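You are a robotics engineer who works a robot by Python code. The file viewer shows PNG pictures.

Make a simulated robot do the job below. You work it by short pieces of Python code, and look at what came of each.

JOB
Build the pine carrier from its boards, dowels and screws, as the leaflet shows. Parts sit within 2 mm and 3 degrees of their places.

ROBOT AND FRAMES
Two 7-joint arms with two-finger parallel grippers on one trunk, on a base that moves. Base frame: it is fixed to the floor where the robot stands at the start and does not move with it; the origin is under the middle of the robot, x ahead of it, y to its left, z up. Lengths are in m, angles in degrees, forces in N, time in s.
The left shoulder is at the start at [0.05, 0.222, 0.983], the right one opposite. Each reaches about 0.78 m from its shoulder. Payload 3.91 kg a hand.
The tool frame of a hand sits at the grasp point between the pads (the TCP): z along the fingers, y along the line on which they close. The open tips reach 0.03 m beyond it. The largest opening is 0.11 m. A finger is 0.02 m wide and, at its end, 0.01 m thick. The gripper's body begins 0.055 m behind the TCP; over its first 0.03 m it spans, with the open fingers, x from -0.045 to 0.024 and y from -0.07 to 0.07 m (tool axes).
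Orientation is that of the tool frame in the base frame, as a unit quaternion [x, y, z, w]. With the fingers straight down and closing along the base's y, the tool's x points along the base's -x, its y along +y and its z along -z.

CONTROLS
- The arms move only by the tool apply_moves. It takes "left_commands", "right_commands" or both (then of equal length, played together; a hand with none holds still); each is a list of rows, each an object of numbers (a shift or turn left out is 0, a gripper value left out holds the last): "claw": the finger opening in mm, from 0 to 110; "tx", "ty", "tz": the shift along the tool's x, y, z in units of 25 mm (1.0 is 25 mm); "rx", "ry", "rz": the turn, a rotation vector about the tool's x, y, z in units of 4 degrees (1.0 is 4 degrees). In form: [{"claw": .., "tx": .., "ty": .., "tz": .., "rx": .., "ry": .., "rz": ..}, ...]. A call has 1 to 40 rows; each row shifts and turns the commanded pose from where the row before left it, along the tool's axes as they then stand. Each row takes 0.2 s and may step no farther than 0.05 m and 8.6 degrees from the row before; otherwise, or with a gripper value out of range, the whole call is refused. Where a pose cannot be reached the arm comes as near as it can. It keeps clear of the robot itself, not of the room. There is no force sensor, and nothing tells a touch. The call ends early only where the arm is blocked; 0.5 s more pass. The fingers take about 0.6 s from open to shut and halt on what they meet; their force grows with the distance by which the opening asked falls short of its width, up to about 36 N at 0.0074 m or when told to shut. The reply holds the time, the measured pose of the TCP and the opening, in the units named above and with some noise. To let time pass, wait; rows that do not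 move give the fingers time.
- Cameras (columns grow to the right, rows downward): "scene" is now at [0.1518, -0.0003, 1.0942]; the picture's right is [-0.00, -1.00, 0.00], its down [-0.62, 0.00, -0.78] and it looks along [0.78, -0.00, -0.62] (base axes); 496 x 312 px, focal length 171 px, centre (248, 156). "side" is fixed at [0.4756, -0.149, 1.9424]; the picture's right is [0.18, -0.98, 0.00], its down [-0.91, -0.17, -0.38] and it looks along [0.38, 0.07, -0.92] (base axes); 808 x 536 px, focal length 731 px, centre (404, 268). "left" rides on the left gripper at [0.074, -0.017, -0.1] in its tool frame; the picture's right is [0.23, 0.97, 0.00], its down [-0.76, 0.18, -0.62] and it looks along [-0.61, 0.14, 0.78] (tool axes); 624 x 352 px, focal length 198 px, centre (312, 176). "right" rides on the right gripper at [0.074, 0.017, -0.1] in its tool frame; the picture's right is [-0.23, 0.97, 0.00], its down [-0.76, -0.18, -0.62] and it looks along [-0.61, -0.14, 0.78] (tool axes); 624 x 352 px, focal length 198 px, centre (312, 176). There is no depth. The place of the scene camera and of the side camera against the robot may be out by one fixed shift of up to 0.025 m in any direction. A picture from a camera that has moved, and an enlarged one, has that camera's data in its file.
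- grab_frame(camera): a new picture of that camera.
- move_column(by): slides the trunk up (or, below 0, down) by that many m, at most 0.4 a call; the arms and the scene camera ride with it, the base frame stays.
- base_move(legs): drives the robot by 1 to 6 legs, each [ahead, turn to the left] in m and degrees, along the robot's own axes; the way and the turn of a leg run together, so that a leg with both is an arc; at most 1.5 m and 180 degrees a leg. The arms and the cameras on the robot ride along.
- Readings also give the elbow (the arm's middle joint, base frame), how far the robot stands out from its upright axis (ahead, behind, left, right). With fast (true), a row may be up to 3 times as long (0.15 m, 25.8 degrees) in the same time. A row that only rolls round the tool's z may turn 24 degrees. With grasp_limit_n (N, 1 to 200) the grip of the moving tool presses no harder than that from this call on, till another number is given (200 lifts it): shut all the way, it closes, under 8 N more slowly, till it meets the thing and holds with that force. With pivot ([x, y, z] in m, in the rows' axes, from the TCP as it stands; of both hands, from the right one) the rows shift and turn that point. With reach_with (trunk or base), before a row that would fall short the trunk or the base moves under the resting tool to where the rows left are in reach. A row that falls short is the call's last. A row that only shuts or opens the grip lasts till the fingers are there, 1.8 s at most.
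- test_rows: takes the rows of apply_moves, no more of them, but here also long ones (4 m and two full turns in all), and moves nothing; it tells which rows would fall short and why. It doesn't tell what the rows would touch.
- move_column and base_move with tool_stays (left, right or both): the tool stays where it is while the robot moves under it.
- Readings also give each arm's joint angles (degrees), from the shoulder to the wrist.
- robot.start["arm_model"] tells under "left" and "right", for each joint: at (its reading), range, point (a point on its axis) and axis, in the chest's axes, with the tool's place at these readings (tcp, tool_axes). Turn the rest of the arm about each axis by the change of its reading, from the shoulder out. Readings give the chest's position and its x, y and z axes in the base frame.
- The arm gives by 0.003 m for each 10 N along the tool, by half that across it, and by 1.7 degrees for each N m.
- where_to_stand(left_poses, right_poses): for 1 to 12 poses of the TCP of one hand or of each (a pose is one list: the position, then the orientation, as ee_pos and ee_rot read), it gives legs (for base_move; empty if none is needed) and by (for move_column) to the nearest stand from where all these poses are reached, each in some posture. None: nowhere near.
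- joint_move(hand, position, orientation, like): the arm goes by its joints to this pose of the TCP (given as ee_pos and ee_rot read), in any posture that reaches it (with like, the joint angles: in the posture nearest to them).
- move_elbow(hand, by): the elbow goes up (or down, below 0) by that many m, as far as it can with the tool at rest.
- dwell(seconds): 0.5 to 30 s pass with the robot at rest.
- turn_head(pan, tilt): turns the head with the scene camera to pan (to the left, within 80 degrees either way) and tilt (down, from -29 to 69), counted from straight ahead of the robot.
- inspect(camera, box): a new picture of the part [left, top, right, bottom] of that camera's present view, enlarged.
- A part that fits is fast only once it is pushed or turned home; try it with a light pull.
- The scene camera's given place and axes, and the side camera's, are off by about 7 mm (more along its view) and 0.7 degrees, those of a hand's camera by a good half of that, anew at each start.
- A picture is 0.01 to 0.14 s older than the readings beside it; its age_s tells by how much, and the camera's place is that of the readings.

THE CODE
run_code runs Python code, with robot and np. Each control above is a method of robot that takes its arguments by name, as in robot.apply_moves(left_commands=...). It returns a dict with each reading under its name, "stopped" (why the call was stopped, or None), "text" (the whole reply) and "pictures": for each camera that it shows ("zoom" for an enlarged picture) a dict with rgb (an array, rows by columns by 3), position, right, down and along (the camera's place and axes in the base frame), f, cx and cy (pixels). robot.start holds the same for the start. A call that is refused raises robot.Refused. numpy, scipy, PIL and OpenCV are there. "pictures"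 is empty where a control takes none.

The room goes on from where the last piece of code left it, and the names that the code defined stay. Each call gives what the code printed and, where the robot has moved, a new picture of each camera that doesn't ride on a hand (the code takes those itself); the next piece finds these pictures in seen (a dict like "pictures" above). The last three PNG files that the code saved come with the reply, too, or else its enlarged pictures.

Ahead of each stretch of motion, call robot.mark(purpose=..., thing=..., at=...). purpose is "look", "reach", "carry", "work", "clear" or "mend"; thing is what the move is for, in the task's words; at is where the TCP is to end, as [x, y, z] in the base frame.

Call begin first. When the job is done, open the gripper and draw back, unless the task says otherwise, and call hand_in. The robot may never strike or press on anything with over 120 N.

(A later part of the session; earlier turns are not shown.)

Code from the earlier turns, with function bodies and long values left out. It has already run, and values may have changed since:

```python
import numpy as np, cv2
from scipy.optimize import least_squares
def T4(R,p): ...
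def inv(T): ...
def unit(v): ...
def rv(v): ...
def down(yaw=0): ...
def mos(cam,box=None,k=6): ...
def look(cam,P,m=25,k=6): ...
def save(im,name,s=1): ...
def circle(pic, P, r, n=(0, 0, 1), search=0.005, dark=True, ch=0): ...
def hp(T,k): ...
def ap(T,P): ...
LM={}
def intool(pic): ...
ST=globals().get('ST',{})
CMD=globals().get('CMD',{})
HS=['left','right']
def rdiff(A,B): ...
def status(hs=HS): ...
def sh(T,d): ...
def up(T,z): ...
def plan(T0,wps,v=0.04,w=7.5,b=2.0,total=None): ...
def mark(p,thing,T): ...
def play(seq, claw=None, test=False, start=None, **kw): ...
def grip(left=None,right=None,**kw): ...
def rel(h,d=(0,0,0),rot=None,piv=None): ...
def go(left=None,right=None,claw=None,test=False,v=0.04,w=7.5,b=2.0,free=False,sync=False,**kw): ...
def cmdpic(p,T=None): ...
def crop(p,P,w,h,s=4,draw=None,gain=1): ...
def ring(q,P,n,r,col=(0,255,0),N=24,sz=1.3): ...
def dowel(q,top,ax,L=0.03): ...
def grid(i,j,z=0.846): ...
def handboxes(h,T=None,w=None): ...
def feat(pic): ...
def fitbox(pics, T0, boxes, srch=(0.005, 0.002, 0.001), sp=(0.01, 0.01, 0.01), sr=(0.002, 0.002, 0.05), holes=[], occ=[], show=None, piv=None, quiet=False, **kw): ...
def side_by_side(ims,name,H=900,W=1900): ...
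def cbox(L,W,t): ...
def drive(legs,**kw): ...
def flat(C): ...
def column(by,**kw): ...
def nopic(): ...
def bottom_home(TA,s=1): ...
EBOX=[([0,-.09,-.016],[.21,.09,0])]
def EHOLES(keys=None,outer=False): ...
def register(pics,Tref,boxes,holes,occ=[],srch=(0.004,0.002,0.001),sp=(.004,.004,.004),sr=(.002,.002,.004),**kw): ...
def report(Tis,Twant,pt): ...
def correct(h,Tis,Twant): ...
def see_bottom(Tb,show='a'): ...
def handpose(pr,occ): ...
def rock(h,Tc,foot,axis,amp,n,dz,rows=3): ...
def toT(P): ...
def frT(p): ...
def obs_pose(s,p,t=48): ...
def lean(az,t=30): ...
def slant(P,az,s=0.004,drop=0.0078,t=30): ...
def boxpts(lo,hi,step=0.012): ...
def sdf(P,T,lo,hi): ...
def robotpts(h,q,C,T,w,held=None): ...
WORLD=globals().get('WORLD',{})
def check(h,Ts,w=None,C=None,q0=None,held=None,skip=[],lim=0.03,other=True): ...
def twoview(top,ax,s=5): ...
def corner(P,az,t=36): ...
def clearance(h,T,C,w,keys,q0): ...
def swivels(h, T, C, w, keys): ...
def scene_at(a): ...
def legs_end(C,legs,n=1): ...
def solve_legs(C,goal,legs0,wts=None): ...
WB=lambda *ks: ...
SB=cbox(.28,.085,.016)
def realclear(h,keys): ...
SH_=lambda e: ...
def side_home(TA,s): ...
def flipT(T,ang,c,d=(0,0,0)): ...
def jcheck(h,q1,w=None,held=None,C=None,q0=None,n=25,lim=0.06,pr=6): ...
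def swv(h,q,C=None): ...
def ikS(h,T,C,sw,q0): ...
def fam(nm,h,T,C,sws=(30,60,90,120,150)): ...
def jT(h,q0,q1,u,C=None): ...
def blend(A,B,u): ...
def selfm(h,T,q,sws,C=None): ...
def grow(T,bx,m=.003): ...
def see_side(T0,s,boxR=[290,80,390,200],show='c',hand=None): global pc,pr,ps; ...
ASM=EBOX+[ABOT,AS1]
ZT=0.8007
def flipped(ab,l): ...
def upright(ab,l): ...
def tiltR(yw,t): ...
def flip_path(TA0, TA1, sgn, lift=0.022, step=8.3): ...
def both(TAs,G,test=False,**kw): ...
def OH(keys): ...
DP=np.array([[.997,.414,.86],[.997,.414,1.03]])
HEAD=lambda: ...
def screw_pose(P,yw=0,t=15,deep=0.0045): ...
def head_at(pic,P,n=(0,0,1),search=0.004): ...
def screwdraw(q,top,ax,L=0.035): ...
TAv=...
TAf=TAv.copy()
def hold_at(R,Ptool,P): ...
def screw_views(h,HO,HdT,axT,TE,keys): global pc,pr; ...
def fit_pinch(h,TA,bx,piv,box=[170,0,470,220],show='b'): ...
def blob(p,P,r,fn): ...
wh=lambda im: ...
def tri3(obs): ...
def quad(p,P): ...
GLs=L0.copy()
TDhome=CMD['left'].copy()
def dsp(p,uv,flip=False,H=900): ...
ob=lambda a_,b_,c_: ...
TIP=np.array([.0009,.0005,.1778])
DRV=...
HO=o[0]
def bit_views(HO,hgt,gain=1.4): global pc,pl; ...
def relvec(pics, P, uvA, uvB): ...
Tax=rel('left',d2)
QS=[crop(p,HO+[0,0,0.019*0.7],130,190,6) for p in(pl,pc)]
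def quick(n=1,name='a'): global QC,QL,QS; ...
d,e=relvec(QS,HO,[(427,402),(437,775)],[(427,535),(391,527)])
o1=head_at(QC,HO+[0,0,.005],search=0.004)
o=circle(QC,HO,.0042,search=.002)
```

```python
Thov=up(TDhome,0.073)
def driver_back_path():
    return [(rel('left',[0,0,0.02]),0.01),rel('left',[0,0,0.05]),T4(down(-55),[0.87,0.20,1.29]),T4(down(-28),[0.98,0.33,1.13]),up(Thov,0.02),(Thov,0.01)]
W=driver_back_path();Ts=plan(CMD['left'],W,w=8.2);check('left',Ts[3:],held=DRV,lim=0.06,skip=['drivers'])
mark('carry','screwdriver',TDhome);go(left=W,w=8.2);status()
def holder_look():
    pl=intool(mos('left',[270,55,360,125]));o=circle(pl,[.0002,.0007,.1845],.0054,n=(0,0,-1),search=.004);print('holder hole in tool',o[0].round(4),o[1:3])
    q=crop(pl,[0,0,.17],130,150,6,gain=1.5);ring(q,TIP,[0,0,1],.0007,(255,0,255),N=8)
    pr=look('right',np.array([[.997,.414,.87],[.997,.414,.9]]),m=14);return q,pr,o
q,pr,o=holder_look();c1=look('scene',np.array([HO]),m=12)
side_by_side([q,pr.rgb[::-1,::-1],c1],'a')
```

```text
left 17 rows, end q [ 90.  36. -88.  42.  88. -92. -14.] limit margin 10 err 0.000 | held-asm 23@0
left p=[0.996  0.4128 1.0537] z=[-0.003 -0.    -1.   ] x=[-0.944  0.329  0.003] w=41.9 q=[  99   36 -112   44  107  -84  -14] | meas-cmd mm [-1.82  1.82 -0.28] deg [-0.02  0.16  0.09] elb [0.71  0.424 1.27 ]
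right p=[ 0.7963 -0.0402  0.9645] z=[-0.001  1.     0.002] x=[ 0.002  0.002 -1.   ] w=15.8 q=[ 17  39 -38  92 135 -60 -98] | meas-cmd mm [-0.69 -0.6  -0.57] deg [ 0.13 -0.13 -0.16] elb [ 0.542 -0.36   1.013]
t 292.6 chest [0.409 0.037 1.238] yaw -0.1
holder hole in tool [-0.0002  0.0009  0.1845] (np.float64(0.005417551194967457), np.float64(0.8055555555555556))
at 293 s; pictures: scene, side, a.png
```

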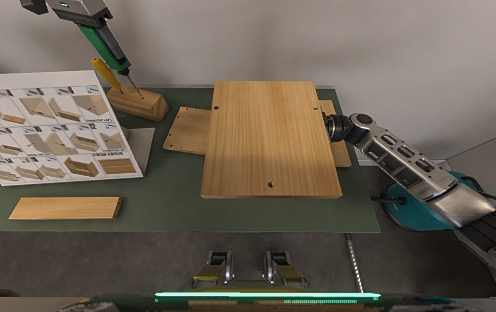

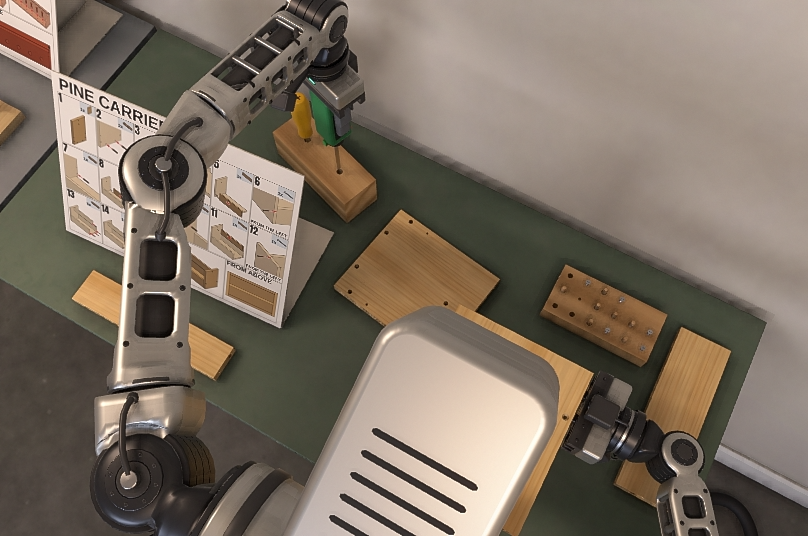

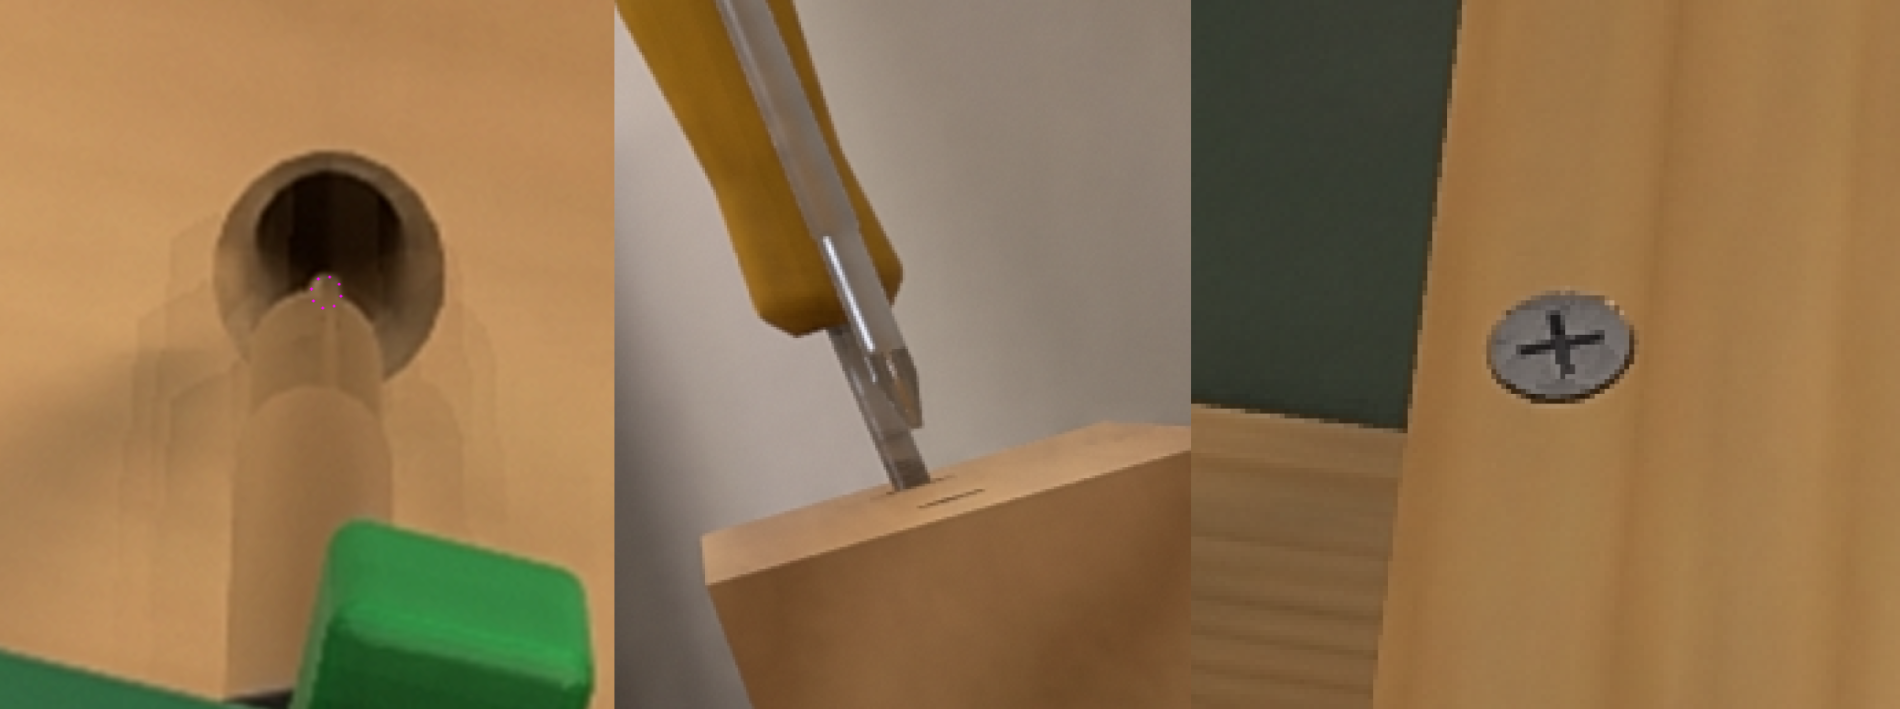

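```python
def driver_in(o,zoff=0.0005):
    d=CMD['left'][:3,:3]@np.r_[(o[0]-[.0006,.0005,0])[:2],0];T=sh(up(TDhome,zoff),d)
    go(left=[(up(T,0.06),0.007),(up(T,0.012),0.016),(T,0.006)],b=1.5);status(['left']);return T
TDin=driver_in(o)
L0=GLs
Wb=[(up(TDin,0.02),0.015),up(TDin,0.125),T4(down(-55),[0.87,0.29,1.13]),T4(rv([55,0,0])@L0[:3,:3],[0.77,0.20,1.02]),T4(rv([16,0,0])@L0[:3,:3],L0[:3,3]+[0,.035,.011]),(L0,0.012)]
Ts=plan(CMD['left'],Wb,w=8.2);check('left',Ts[6:],w=0.104,lim=0.05,q0=ikS('left',Ts[6],ST['C'],75,ST['left_joint angles'])[0])
r=go(left=Wb,w=8.2,test=True);nopic()
```

```text
left p=[0.9963 0.4131 0.9818] z=[-0.002  0.    -1.   ] x=[-0.945  0.328  0.002] w=41.9 q=[  91   35 -112   41  108  -76  -15] | meas-cmd mm [-2.44  2.    0.35] deg [0.01 0.14 0.14] elb [0.714 0.413 1.236]
t 294.7 chest [0.409 0.037 1.238] yaw -0.1
left 19 rows, end q [  1.  26. -16.  94. 116. -73. -92.] limit margin 21 err 0.000 | fing-asm 8@18, fore-leaflet 39@16, wrist-leaflet 31@16, cam-table 34@18
25 rows: every row is in reach
at 295 s; pictures: scene, side
```

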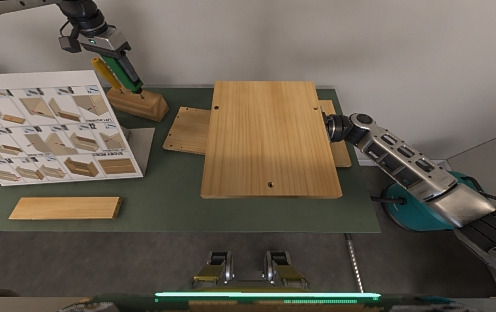

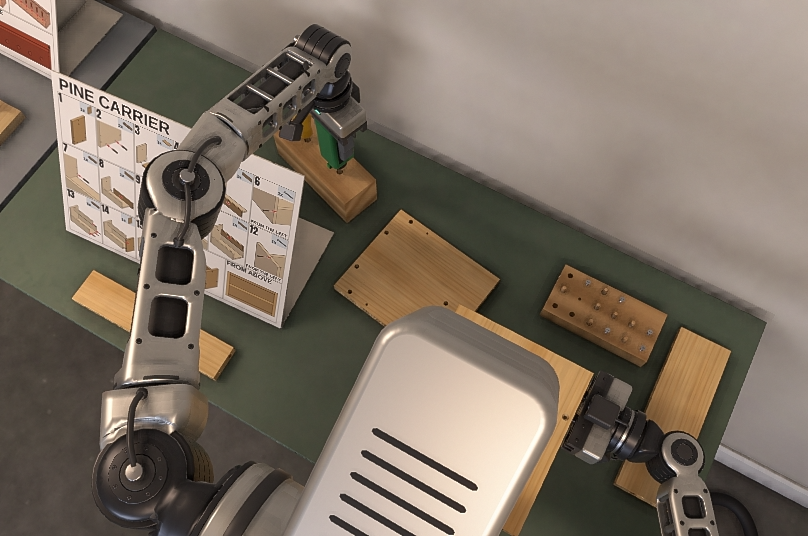

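```python
mark('clear','screwdriver',up(TDin,0.125));grip(left=58)
mark('reach','side',L0);go(left=Wb,w=8.2,claw={'left':{8:104}});status()
pc=look('scene',ap(TAf,np.array([[0,.09,-.016],[.21,-.09,0],[0,-.09,-.016],[.21,.09,0]])),m=8)
TAv=fitbox([pc],TAv,EBOX,holes=OH(['ss-','hs']),srch=(0.005,0.002,0.001),sp=(.004,.004,.001),sr=(.01,.01,.01),piv=[.064,.082,-.016]);print(rdiff(TAv,flipped(0,0)))
pl=cmdpic(mos('left',[200,0,480,230],k=3))
Ts1=fitbox([pl],side_home(TAv,1),SB,occ=handboxes('left',CMD['left']),srch=(0.004,0.002,0.001),sp=(.004,.002,1e-4),sr=(.005,.01,.005),sil=True,show='a');print((inv(CMD['left'])@Ts1).round(4))
ps=look('side',DP,m=22);save(ps,'b')
```

```text
left p=[0.7603 0.1214 0.9403] z=[ 0.008 -1.    -0.002] x=[-0.001  0.002 -1.   ] w=104.0 q=[  31   52  -70   96  164  -49 -122] | meas-cmd mm [-1.47  1.22  0.17] deg [ 0.32 -0.17  0.18] elb [0.568 0.484 1.07 ]
right p=[ 0.796  -0.0403  0.9645] z=[-0.     1.     0.004] x=[ 0.003  0.004 -1.   ] w=15.8 q=[ 18  39 -39  92 136 -60 -98] | meas-cmd mm [-0.96 -0.71 -0.55] deg [ 0.2  -0.19 -0.18] elb [ 0.542 -0.363  1.016]
t 300.6 chest [0.409 0.037 1.235] yaw -0.1
box p [0.8023 0.015  1.081 ] shift mm [ 0.43  0.13 -0.01] rot [-0.03  0.08  0.05] sd [0.06 0.05 0.14] [0.06 0.05 0.02] holes 2
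    0y-z-:0.01(33) 0y+z-:0.01(35) 0x-z-:0.00(30) 0x+z-:0.03(30) 0x+z+:0.00(30) 0x+y-:0.02(2) 0x+y+:-0.00(2)
[ 0.0047 -0.1994 -0.0005]
box p [0.7617 0.0944 0.9408] shift mm [ 1.39 -2.52  0.  ] rot [-0.38  0.03 -0.02] sd [0.07 0.19 0.1 ] [0.18 0.09 0.29] holes 0
    0y-z+:0.01(22) 0y+z+:-0.00(19)
[[ 1.      0.0072  0.0033 -0.0006]
 [ 0.0072 -1.      0.0052 -0.0002]
 [ 0.0033 -0.0052 -1.      0.0257]
 [ 0.      0.      0.      1.    ]]
at 301 s; pictures: scene, side, a.png, b.png
```

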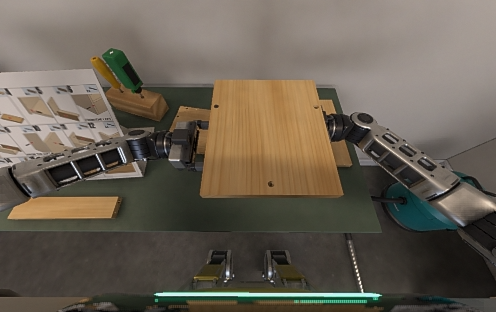

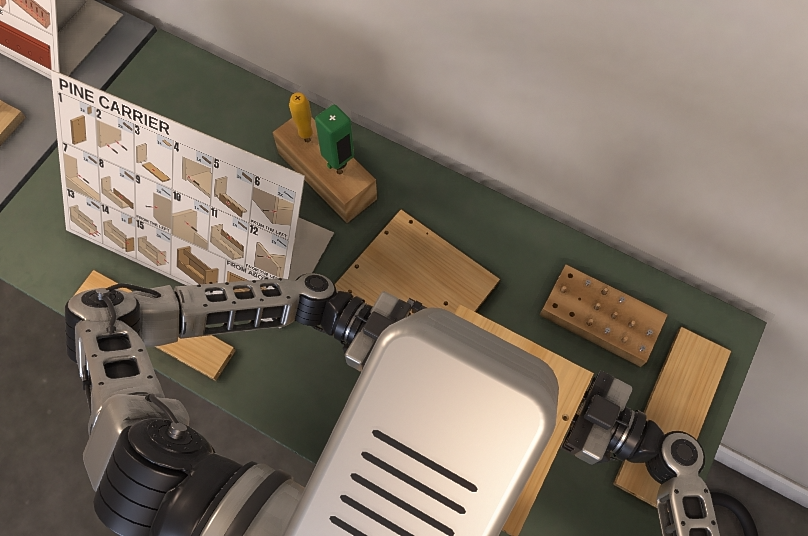

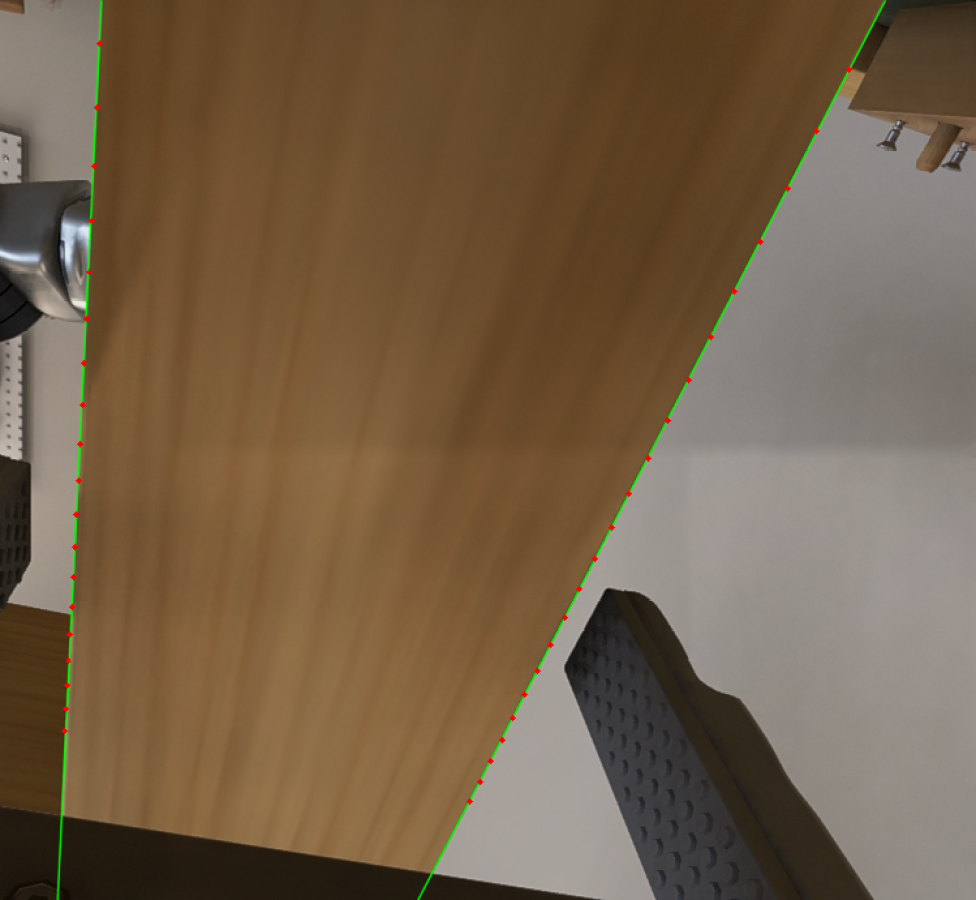

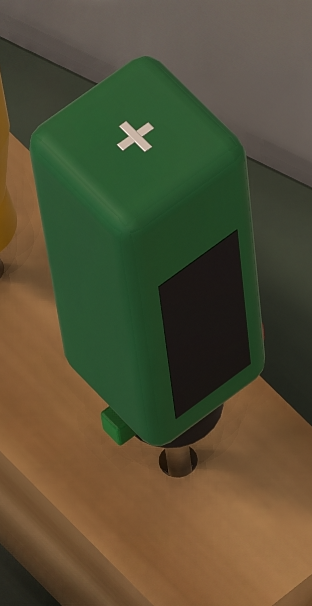

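```python
DL=np.array([-.0017,.0009,-.0002]);DR=np.array([-.0012,-.0003,-.0008])
CMD['left']=sh(CMD['left'],DL);CMD['right']=sh(CMD['right'],DR);TDhome=sh(TDin,DL)
TA0=flipped(0.8028,0.0148);G={h:inv(TA0)@CMD[h] for h in HS}
TAp=upright(0.69,0.0)
TAs=flip_path(TA0,up(TAp,0.014),-1);TAs=TAs[:-1]+[up(TAp,z) for z in(0.012,0.007,0.003,0.0005,-0.0006)]
del WORLD['asm']
for h in HS: check(h,[T@G[h] for T in TAs],held=(inv(G[h]),ASM) if h=='left' else None,other=False,lim=0.04,w=0.085 if h=='left' else 0.016)
print([round(1e3*(ap(T,np.concatenate([boxpts(lo,hi,0.3) for lo,hi in ASM]))[:,2].min()-ZT)) for T in TAs])
r=both(TAs,G,test=True)
if 'short' not in r['text']:
    mark('reach','side',CMD['left']);grip(left=0);status(['left'])
    mark('carry','carrier',TAp@G['left']);both(TAs,G);status()
    WORLD['asm']=(TAp,ASM)
```

```text
left 30 rows, end q [ -5.  25. -14. 104. 112. -72.  93.] limit margin 22 err 0.000 | wrist-leaflet 33@0, cam-table 36@0, held-table -1@29, held-B 16@24, held-block 35@23
right 30 rows, end q [-13.  27. -11. 105. 114. -74.  86.] limit margin 37 err 0.000 | 
[2, 7, 13, 18, 22, 25, 30, 38, 49, 62, 77, 94, 113, 123, 102, 82, 64, 49, 35, 24, 16, 11, 10, 11, 13, 12, 7, 3, 0, -1]
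30 rows: every row is in reach
left p=[0.7603 0.1214 0.9403] z=[ 0.01  -1.    -0.003] x=[-0.002  0.003 -1.   ] w=84.4 q=[  31   52  -70   96  164  -49 -122] | meas-cmd mm [0.24 0.31 0.36] deg [ 0.36 -0.14  0.27] elb [0.568 0.484 1.07 ]
t 301.6 chest [0.409 0.037 1.235] yaw -0.1
left p=[0.7325 0.1057 0.9556] z=[-0.006 -1.    -0.006] x=[ 0.005 -0.006  1.   ] w=84.4 q=[ 14  49 -49 104 144 -48  73] | meas-cmd mm [-0.18 -0.56 -1.38] deg [ 0.13  0.04 -0.04] elb [0.518 0.472 1.039]
right p=[ 0.698  -0.0552  0.9313] z=[-0.002  1.    -0.001] x=[0.    0.001 1.   ] w=15.8 q=[  4  51 -43 104 145 -53  66] | meas-cmd mm [ 1.02 -0.51 -1.37] deg [-0.06  0.01  0.29] elb [ 0.484 -0.406  1.04 ]
t 308.1 chest [0.41  0.037 1.236] yaw -0.1
at 308 s; pictures: scene, side
```

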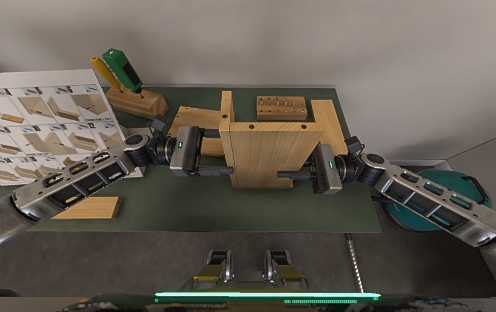

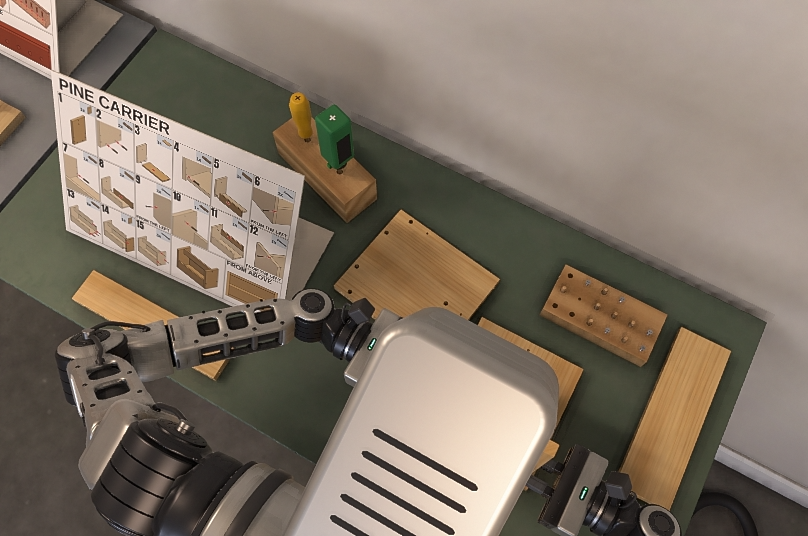

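```python
import inspect as _insp
def keep(fname,names):
    open(fname,'w').write('\n'.join(_insp.getsource(globals()[n]) for n in names))
keep('lib12.py',['side_home','flipT','jcheck','swv','ikS','blend','grow','see_side','flipped','upright','tiltR','flip_path','both','OH','screw_pose','head_at','hold_at','screw_views','fit_pinch','blob','tri3','bit_views','relvec','quick','driver_back_path','holder_look','driver_in'])
D=grid(2,2,0.8455);TG=slant(D,200,drop=.0074)
W=[(sh(CMD['right'],[0,-0.065,0]),0.025),T4(blend(CMD['right'],TG,0.5)[:3,:3],[0.85,-0.16,0.96]),up(TG,0.05),(up(TG,0.02),0.015)]
Ts=plan(CMD['right'],W,w=8.2);q=check('right',Ts,w=0.03,lim=0.06)
r=go(right=W,w=8.2,test=True)
HK='s-';H=hp(TAp,HK)
Ti=slant(H+[0,0,0.035],-45,drop=.0074)
W2=[(up(TG,0.035),0.012),slant([0.90,-0.11,0.90],260,drop=.0074),sh(Ti,[0.03,-0.03,0.015]),(Ti,0.012),(up(Ti,-0.02),0.005)]
q=check('right',plan(TG,W2,w=8.2),w=0.008,q0=q,lim=0.05)
Tc=corner(H+[0.003,0,0.0188],-90)
check('right',[up(Tc,0.01),Tc],w=0.0,q0=q,lim=0.05);nopic()
```

```text
right 25 rows, end q [ 59.  22. -72.  66.  49. -55.  26.] limit margin 30 err 0.000 | body-asm 38@0, fing-asm 6@0, fing-block 22@24, fing-table 52@24
25 rows: every row is in reach
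right 27 rows, end q [ 48.  45. -78. 102.  88. -73. -86.] limit margin 37 err 0.000 | fing-table 18@26, fing-block 5@0, fing-asm 2@26, body-asm 14@26, wrist-asm 46@26
right 2 rows, end q [ 34.  59. -71. 117.  77. -48. -45.] limit margin 26 err 0.000 | body-asm 14@0, fing-table 33@1, fing-asm 5@0
at 308 s; pictures: scene, side
```

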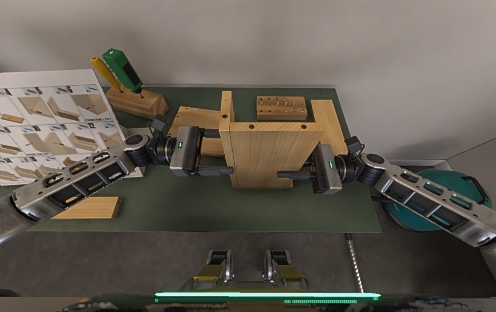

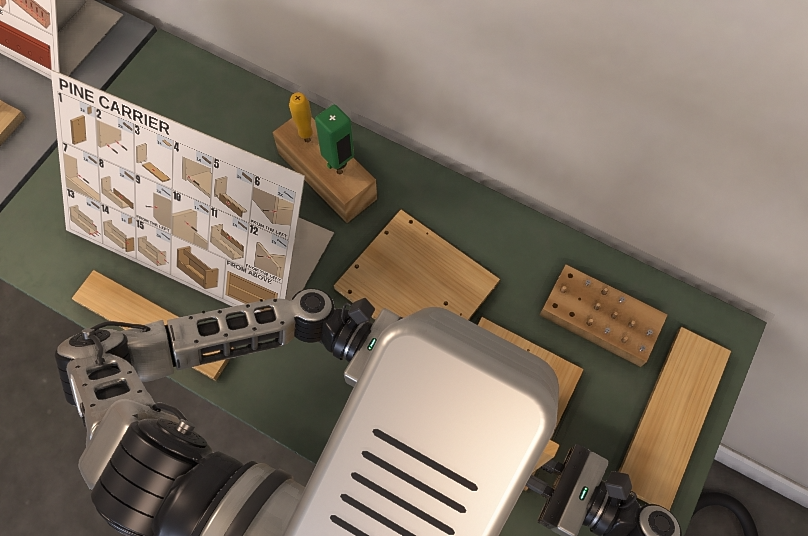

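```python
TG=slant(D,200,s=.002,drop=.0074)
W=[(sh(CMD['right'],[0,-0.065,0]),0.025),T4(blend(CMD['right'],TG,0.5)[:3,:3],[0.85,-0.16,0.96]),up(TG,0.05),(up(TG,0.02),0.015)]
Ts=plan(CMD['right'],W,w=8.2)
mark('reach','dowel',TG)
play({'right':[CMD['right']]+Ts},claw={'right':{0:34,8:18}});status()
pr=cmdpic(mos('right',[255,70,380,190]))
def see_block(p,holes=((0,0),(0,1))):
    for ij in holes:
        P=grid(*ij,z=0.831);o=circle(p,P,0.0045,search=0.004)
        if o: print(ij,((o[0]-P)*1e3).round(2),'r %.2f q %.2f'%(o[1]*1e3,o[2]))
see_block(pr)
q=crop(pr,D,300,300,3,gain=1.4);dowel(q,D,[0,0,-1]);ring(q,[D[0],D[1],.831],[0,0,1],.0045,(0,200,255));save(pr,'b');save(q,'a')
```

```text
left p=[0.7332 0.105  0.9563] z=[-0.002 -1.    -0.006] x=[ 0.003 -0.006  1.   ] w=84.4 q=[ 14  49 -49 104 144 -48  73] | meas-cmd mm [ 0.44 -1.25 -0.67] deg [ 0.16 -0.06  0.19] elb [0.518 0.472 1.039]
right p=[ 1.0187 -0.0711  0.8848] z=[ 0.473  0.174 -0.864] x=[-0.812 -0.294 -0.504] w=17.9 q=[ 57  21 -68  66  47 -57  24] | meas-cmd mm [ 0.92 -0.41  0.76] deg [ 0.21 -0.19 -0.03] elb [ 0.701 -0.275  1.085]
t 313.8 chest [0.409 0.037 1.236] yaw -0.1
at 314 s; pictures: scene, side, b.png, a.png
```

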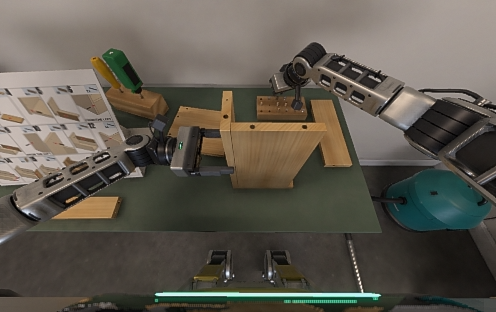

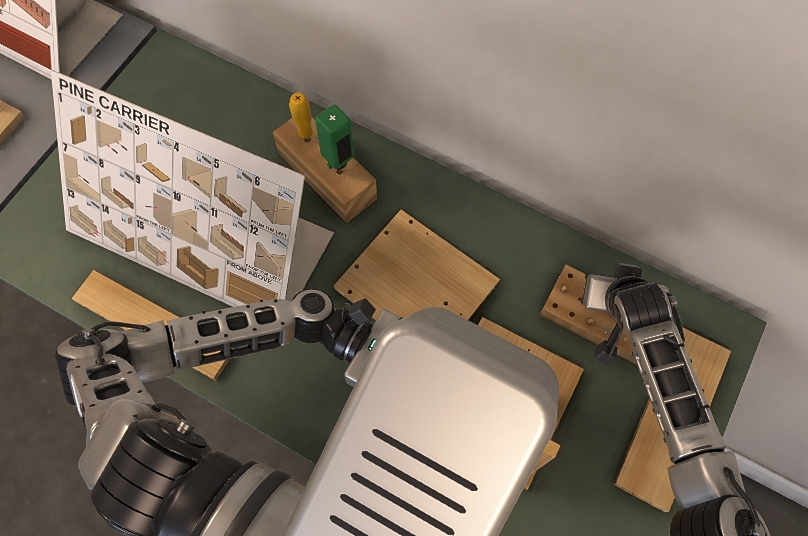

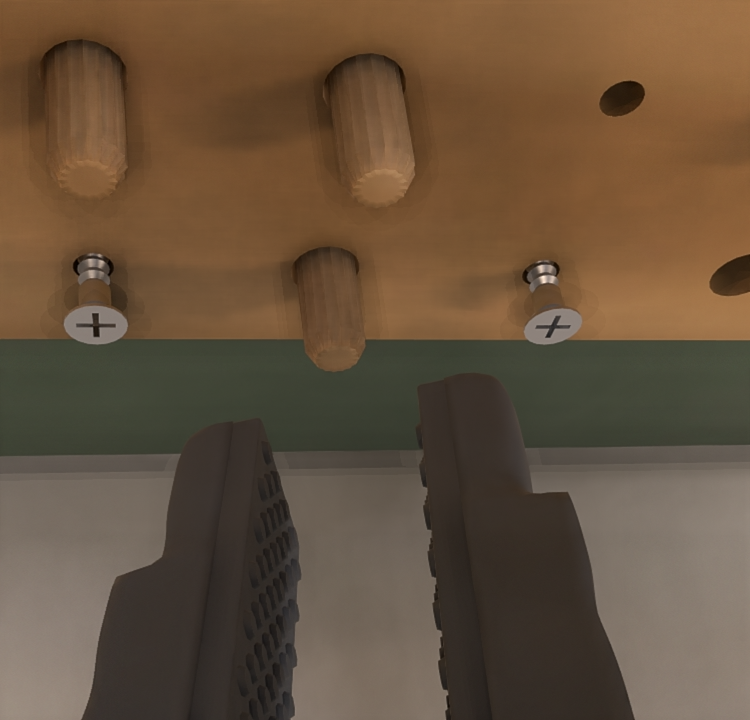

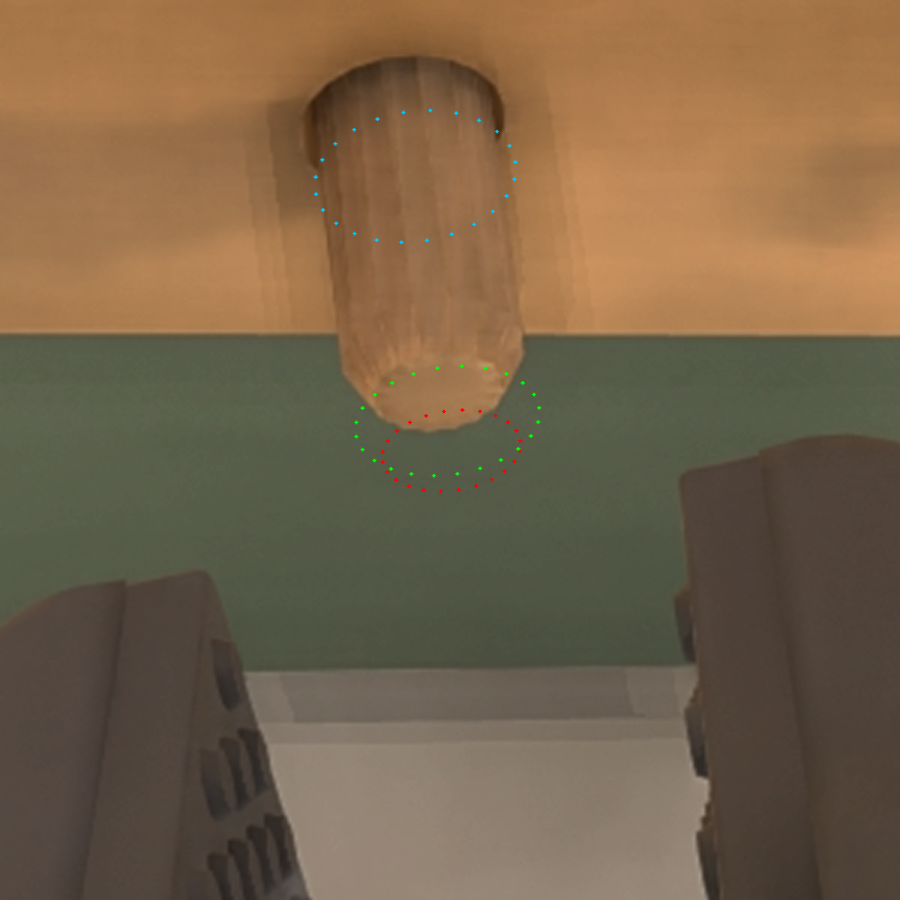

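```python
def cam_shift(p,items,sp=0.004):
    # items: (known point, pixel); gives the shift of the things as seen from the commanded hand
    s=least_squares(lambda d:np.r_[np.concatenate([(p.p(P+d)-uv)/0.5 for P,uv in items]),d/sp],np.zeros(3),x_scale=1e-3);return s.x,(s.fun[:-3]*0.5).round(1)
it=[]
for k,ij in(('S21',(2,1)),('S23',(2,3))):
    o=head_at(pr,LM[k]-[.003,0,0]);print(k,((o[0]-LM[k])*1e3).round(2),o[1:3],((LM[k]-grid(*ij,z=.8395))*1e3).round(2));it.append((LM[k],pr.p(o[0])))
o=circle(pr,grid(1,1,.831)-[.003,0,0],.0025,search=.003);print(o[0]-grid(1,1,.831),o[1:3])
d,e=cam_shift(pr,it);print((d*1e3).round(2),e)
d,e=cam_shift(pr,[(grid(2,1,.8395),it[0][1]),(grid(2,3,.8395),it[1][1]),(grid(1,1,.831),pr.p(o[0]))]);print((d*1e3).round(2),e)
Dm=D+d;q=crop(pr,Dm,300,300,3,gain=1.4);dowel(q,Dm,[0,0,-1]);ring(q,Dm-[0,0,.0145],[0,0,1],.0045,(0,200,255));save(q,'a')
```

```text
S21 [-4.73 -0.72  0.  ] (np.float64(0.0038721789496750972), np.float64(1.0)) [ 1.69 -0.32 -0.04]
S23 [-4.51 -0.14  0.  ] (np.float64(0.003889189010603841), np.float64(1.0)) [ 1.78 -0.67  0.03]
[-0.0032 -0.0014  0.    ] (np.float64(0.0025187513967763813), np.float64(1.0))
[-3.47 -0.14 -0.86] [-0.   0.5  0.  -0.5]
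[-2.52 -0.9  -0.45] [-0.7 -0.1 -0.8 -2.1  1.4  2. ]
at 314 s; pictures: a.png
```

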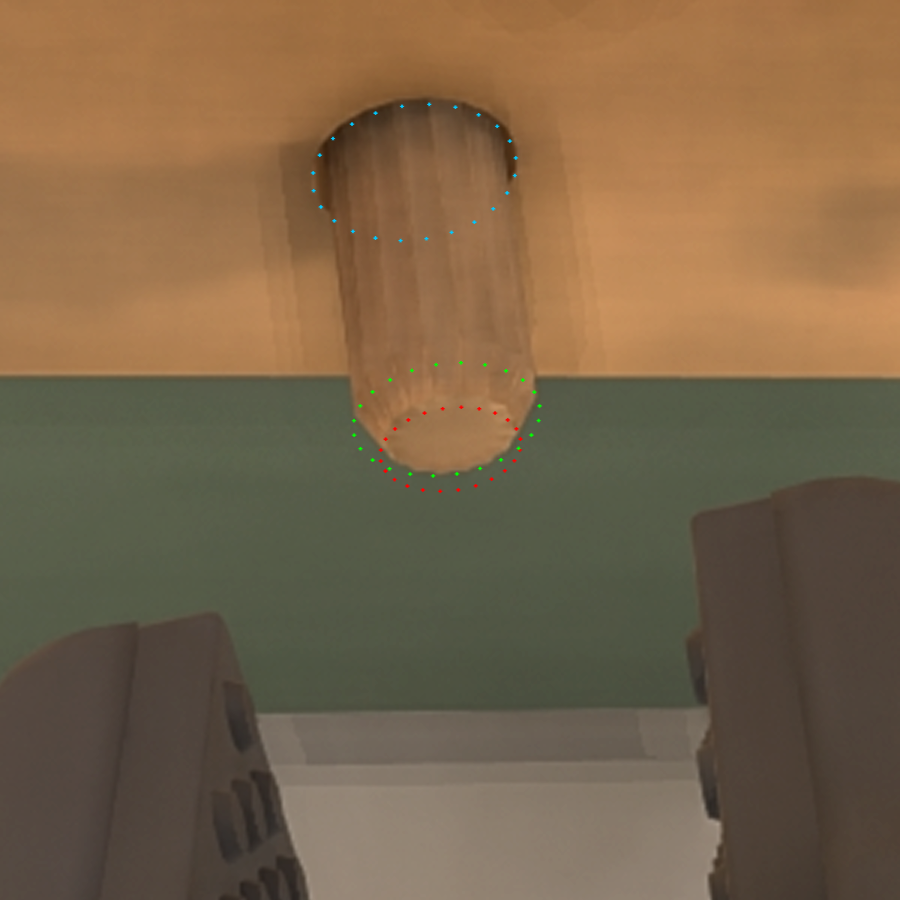

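```python
Dm=D+d+[-.0002,-.0001,-.0004];TG=slant(Dm,200,s=.002,drop=.0072)
topT=ap(inv(TG),Dm);axD=TG[:3,:3].T@np.array([0,0,-1.])
mark('reach','dowel',TG)
go(right=[(up(TG,0.012),0.008),(TG,0.006)],b=1.5);grip(right=0);status(['right'])
Ti=slant(H+[0.001,-0.001,0.036],-45,s=.002,drop=.0072)
W2=[(up(TG,0.01),0.006),(up(TG,0.038),0.014),slant([0.90,-0.11,0.895],260,s=.002,drop=.0072),sh(Ti,[0.03,-0.03,0.012]),(Ti,0.012)]
mark('carry','dowel',Ti)
go(right=W2,w=8.2);status(['right'])
pr=cmdpic(mos('right',[150,0,470,200]));save(pr,'b',0.8)
top=ap(CMD['right'],topT);ax=CMD['right'][:3,:3]@axD
q=crop(pr,top+ax*.018,330,330,3,gain=1.5);dowel(q,top,ax);ring(q,H,[0,0,1],.004,(0,200,255));save(q,'a')
```

```text
right p=[ 1.0171 -0.0718  0.8635] z=[ 0.473  0.173 -0.864] x=[-0.812 -0.293 -0.504] w=6.5 q=[ 55  20 -68  64  46 -54  24] | meas-cmd mm [ 1.99 -0.13  0.1 ] deg [ 0.2  -0.2  -0.09] elb [ 0.696 -0.27   1.076]
t 315.7 chest [0.409 0.037 1.236] yaw -0.1
right p=[ 0.7291 -0.0906  0.871 ] z=[-0.352  0.361 -0.864] x=[ 0.614 -0.608 -0.504] w=6.5 q=[ 47  46 -74 104  88 -76 -85] | meas-cmd mm [ 0.86  1.59 -0.24] deg [ 0.48 -0.09  0.04] elb [ 0.623 -0.384  1.09 ]
t 320.8 chest [0.409 0.038 1.236] yaw -0.1
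at 321 s; pictures: scene, side, b.png, a.png
```

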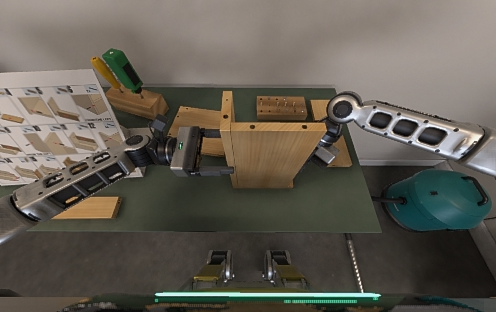

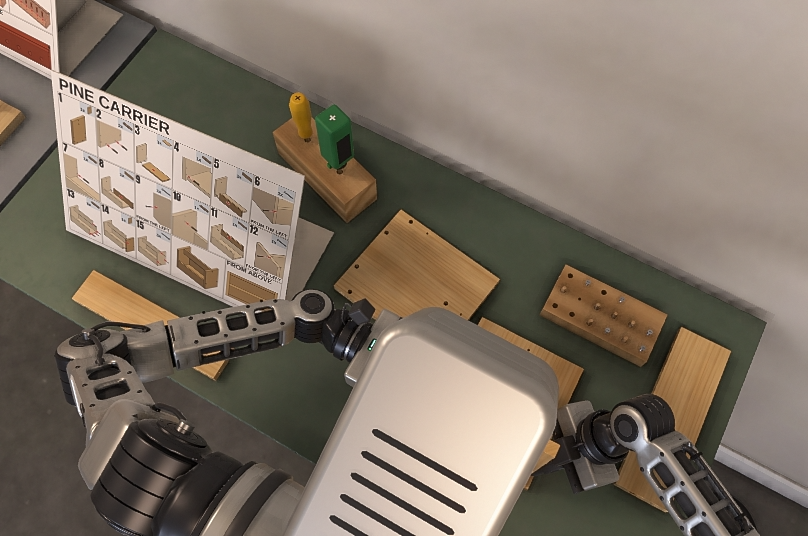

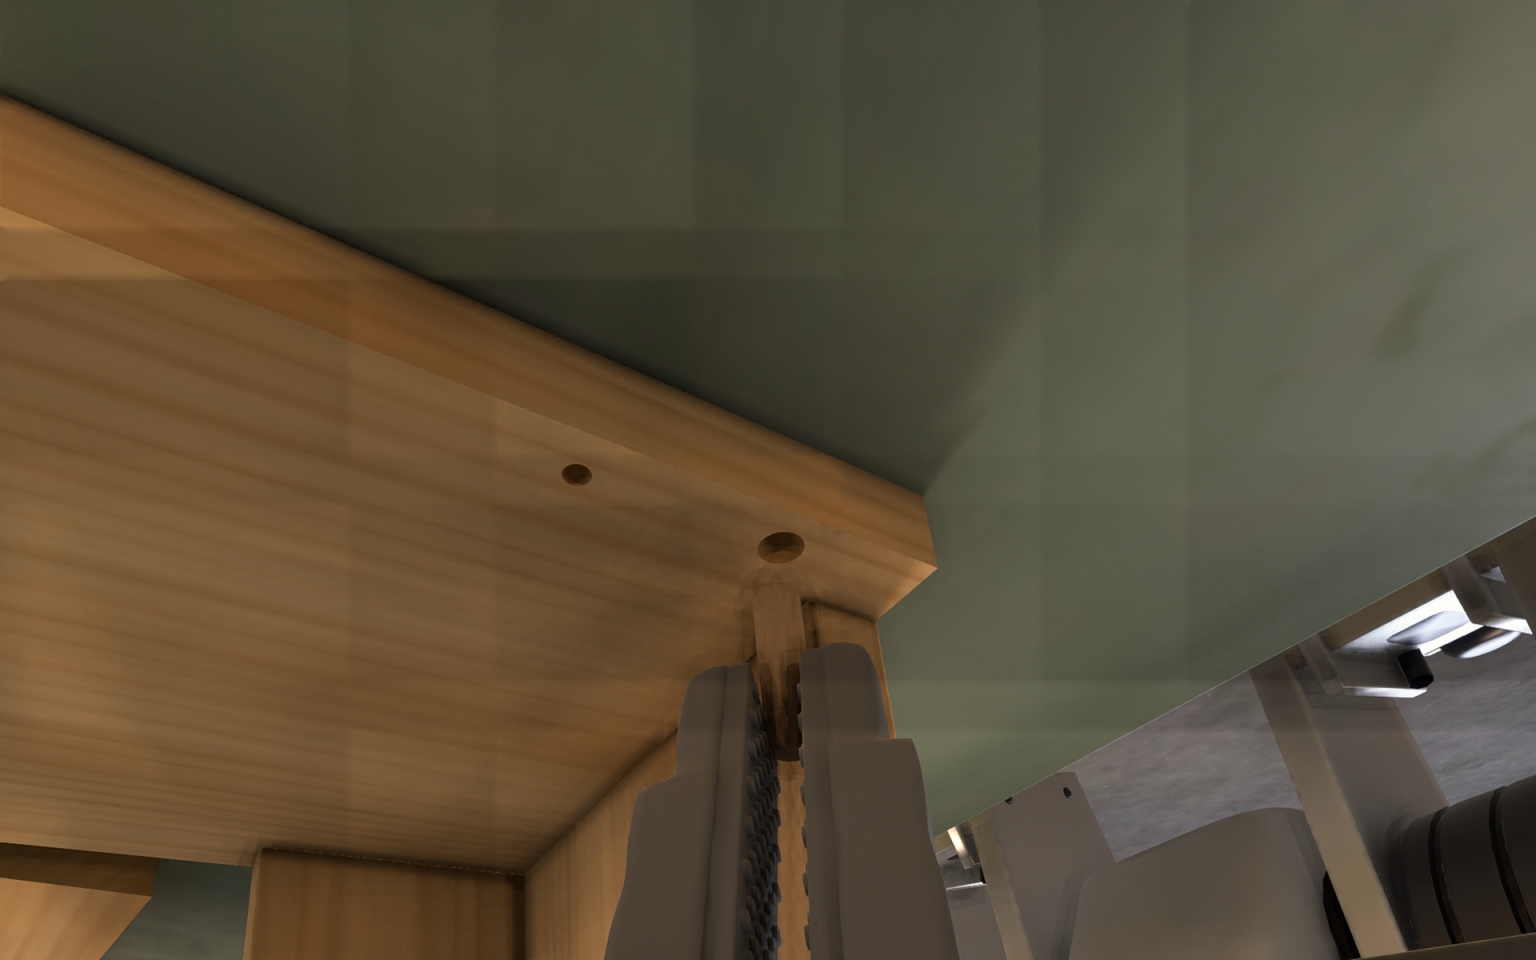

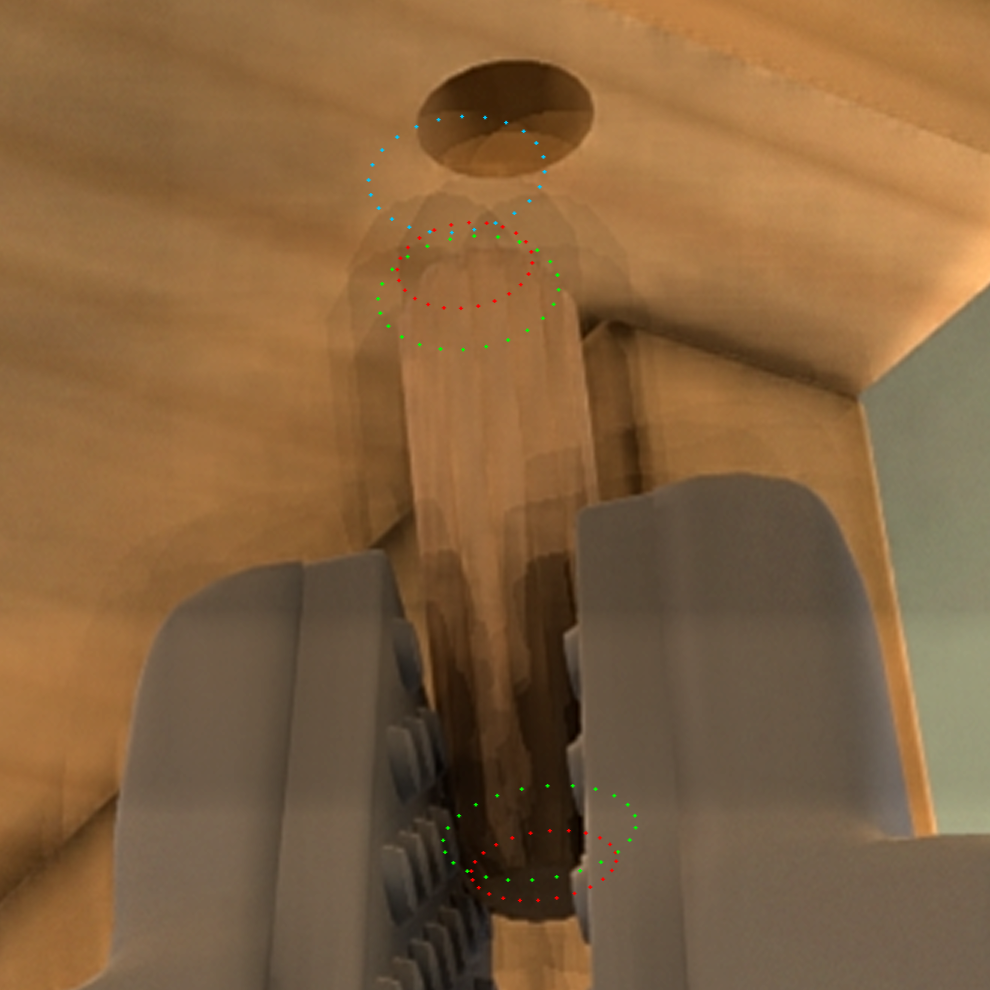

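```python
occ=handboxes('right',CMD['right'])+[(T4(np.eye(3),top),[-.008,-.008,-.036],[.008,.008,.002])]
TAr=fitbox([pr],TAp,ASM,holes=EHOLES(['s-','ss-']),occ=occ,srch=(0.005,0.002,0.001),sp=(.004,.004,.002),sr=(.005,.005,.01),show='b',piv=[.028,-.082,0])
Hm=hp(TAr,HK);print('hole',Hm.round(4),((Hm-H)*1e3).round(2))
Rr=CMD['right'][:3,:3]
top2=top+Rr[:,1]*0.0001-unit(Rr[:,0]*[1,1,0])*0.0005+[0,0,.0005];tip2=top2+ax*.03+Rr[:,1]*0.0008;ax2=unit(tip2-top2)
q=crop(pr,top+ax*.018,330,330,3,gain=1.9);dowel(q,top2,ax2);ring(q,Hm,[0,0,1],.004,(0,200,255));save(q,'a');print('tip->hole',((Hm-tip2)*1e3).round(2))
```

```text
box p [ 0.6896 -0.0041  0.816 ] shift mm [-0.   -3.99 -0.12] rot [-0.37  0.21  0.27] sd [0.08 0.14 0.15] [0.04 0.05 0.03] holes 1
    0y-z-:0.02(35) 0y-z+:-0.01(22) 0y+z+:-0.04(9) 0x-z+:-0.01(3) 0x-y-:-0.69(5) 0x+z-:0.00(15) 0x+y+:0.11(8) 0x+y-:-0.07(4)
hole [ 0.718  -0.086   0.8164] [-0.   -3.99 -0.12]
tip->hole [-0.01 -2.71 -6.62]
at 321 s; pictures: b.png, a.png
```

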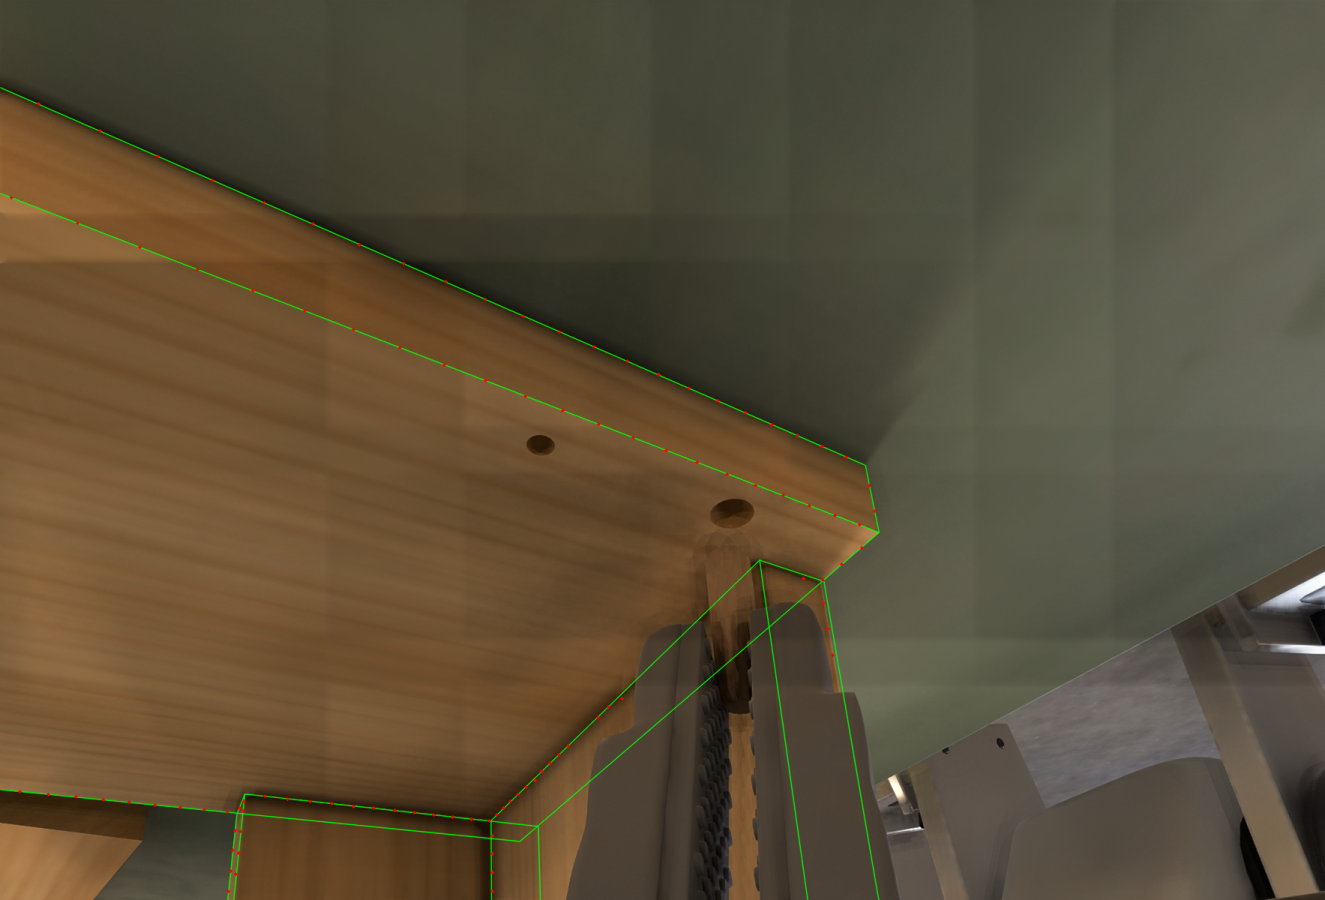

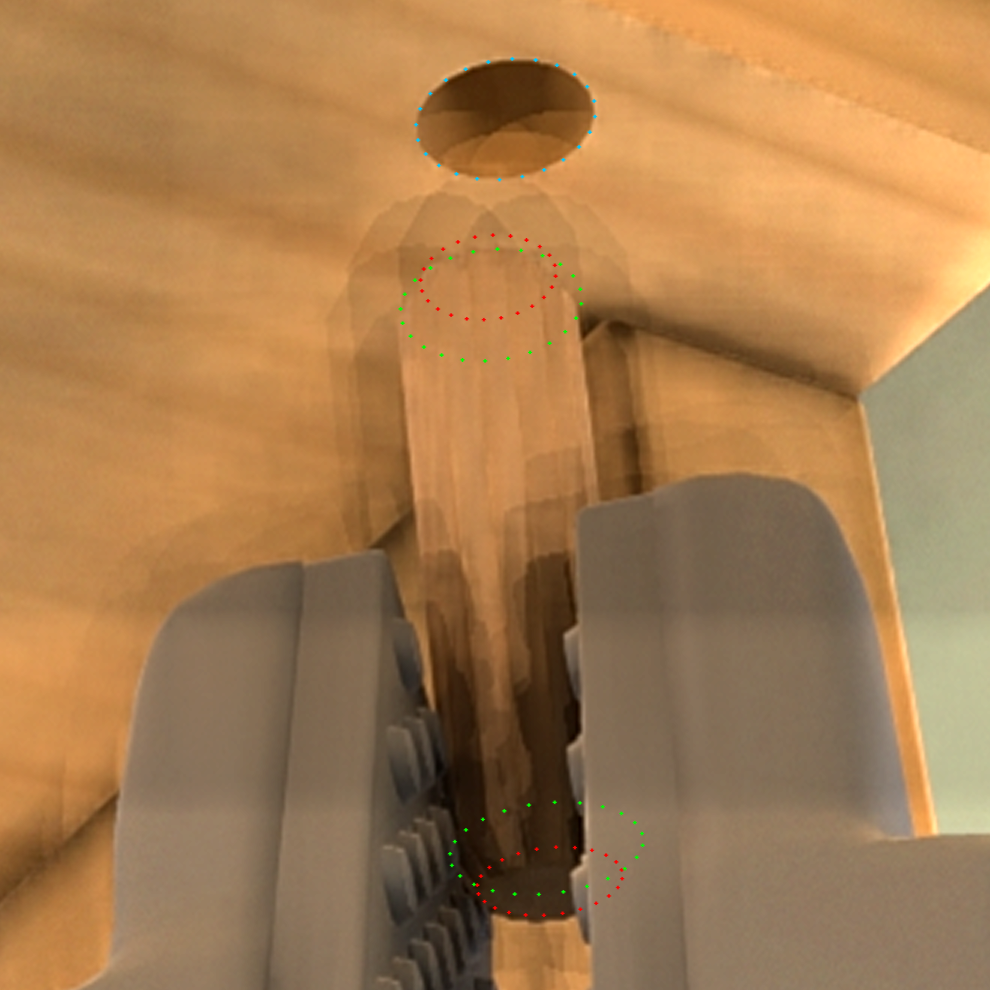

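```python
uu=unit(Rr[:,0]*[1,1,0]);tip2=tip2-uu*0.0003;nA=TAr[:3,2]
rot=np.degrees(np.cross(ax2,-nA));print(rot.round(2))
T0=rel('right',Hm-tip2,rot=rot*0.8,piv=tip2)
Tend=sh(T0,-nA*0.0135-uu*0.001)
mark('work','dowel',Tend)
go(right=[(sh(T0,nA*0.0025),0.003),(sh(T0,-nA*0.004),0.003),(Tend,0.004)],b=1.5);status(['right'])
pr=cmdpic(mos('right',[270,85,370,175]));save(pr,'a',1.8)
```

```text
[ 0.71 -0.87  0.  ]
right p=[ 0.7288 -0.0948  0.8569] z=[-0.341  0.371 -0.864] x=[ 0.622 -0.6   -0.504] w=6.5 q=[ 46  46 -75 102  88 -74 -88] | meas-cmd mm [1.72 0.2  5.69] deg [ 0.67 -0.18  0.16] elb [ 0.62  -0.385  1.083]
t 322.6 chest [0.409 0.037 1.236] yaw -0.1
at 323 s; pictures: scene, side, a.png
```

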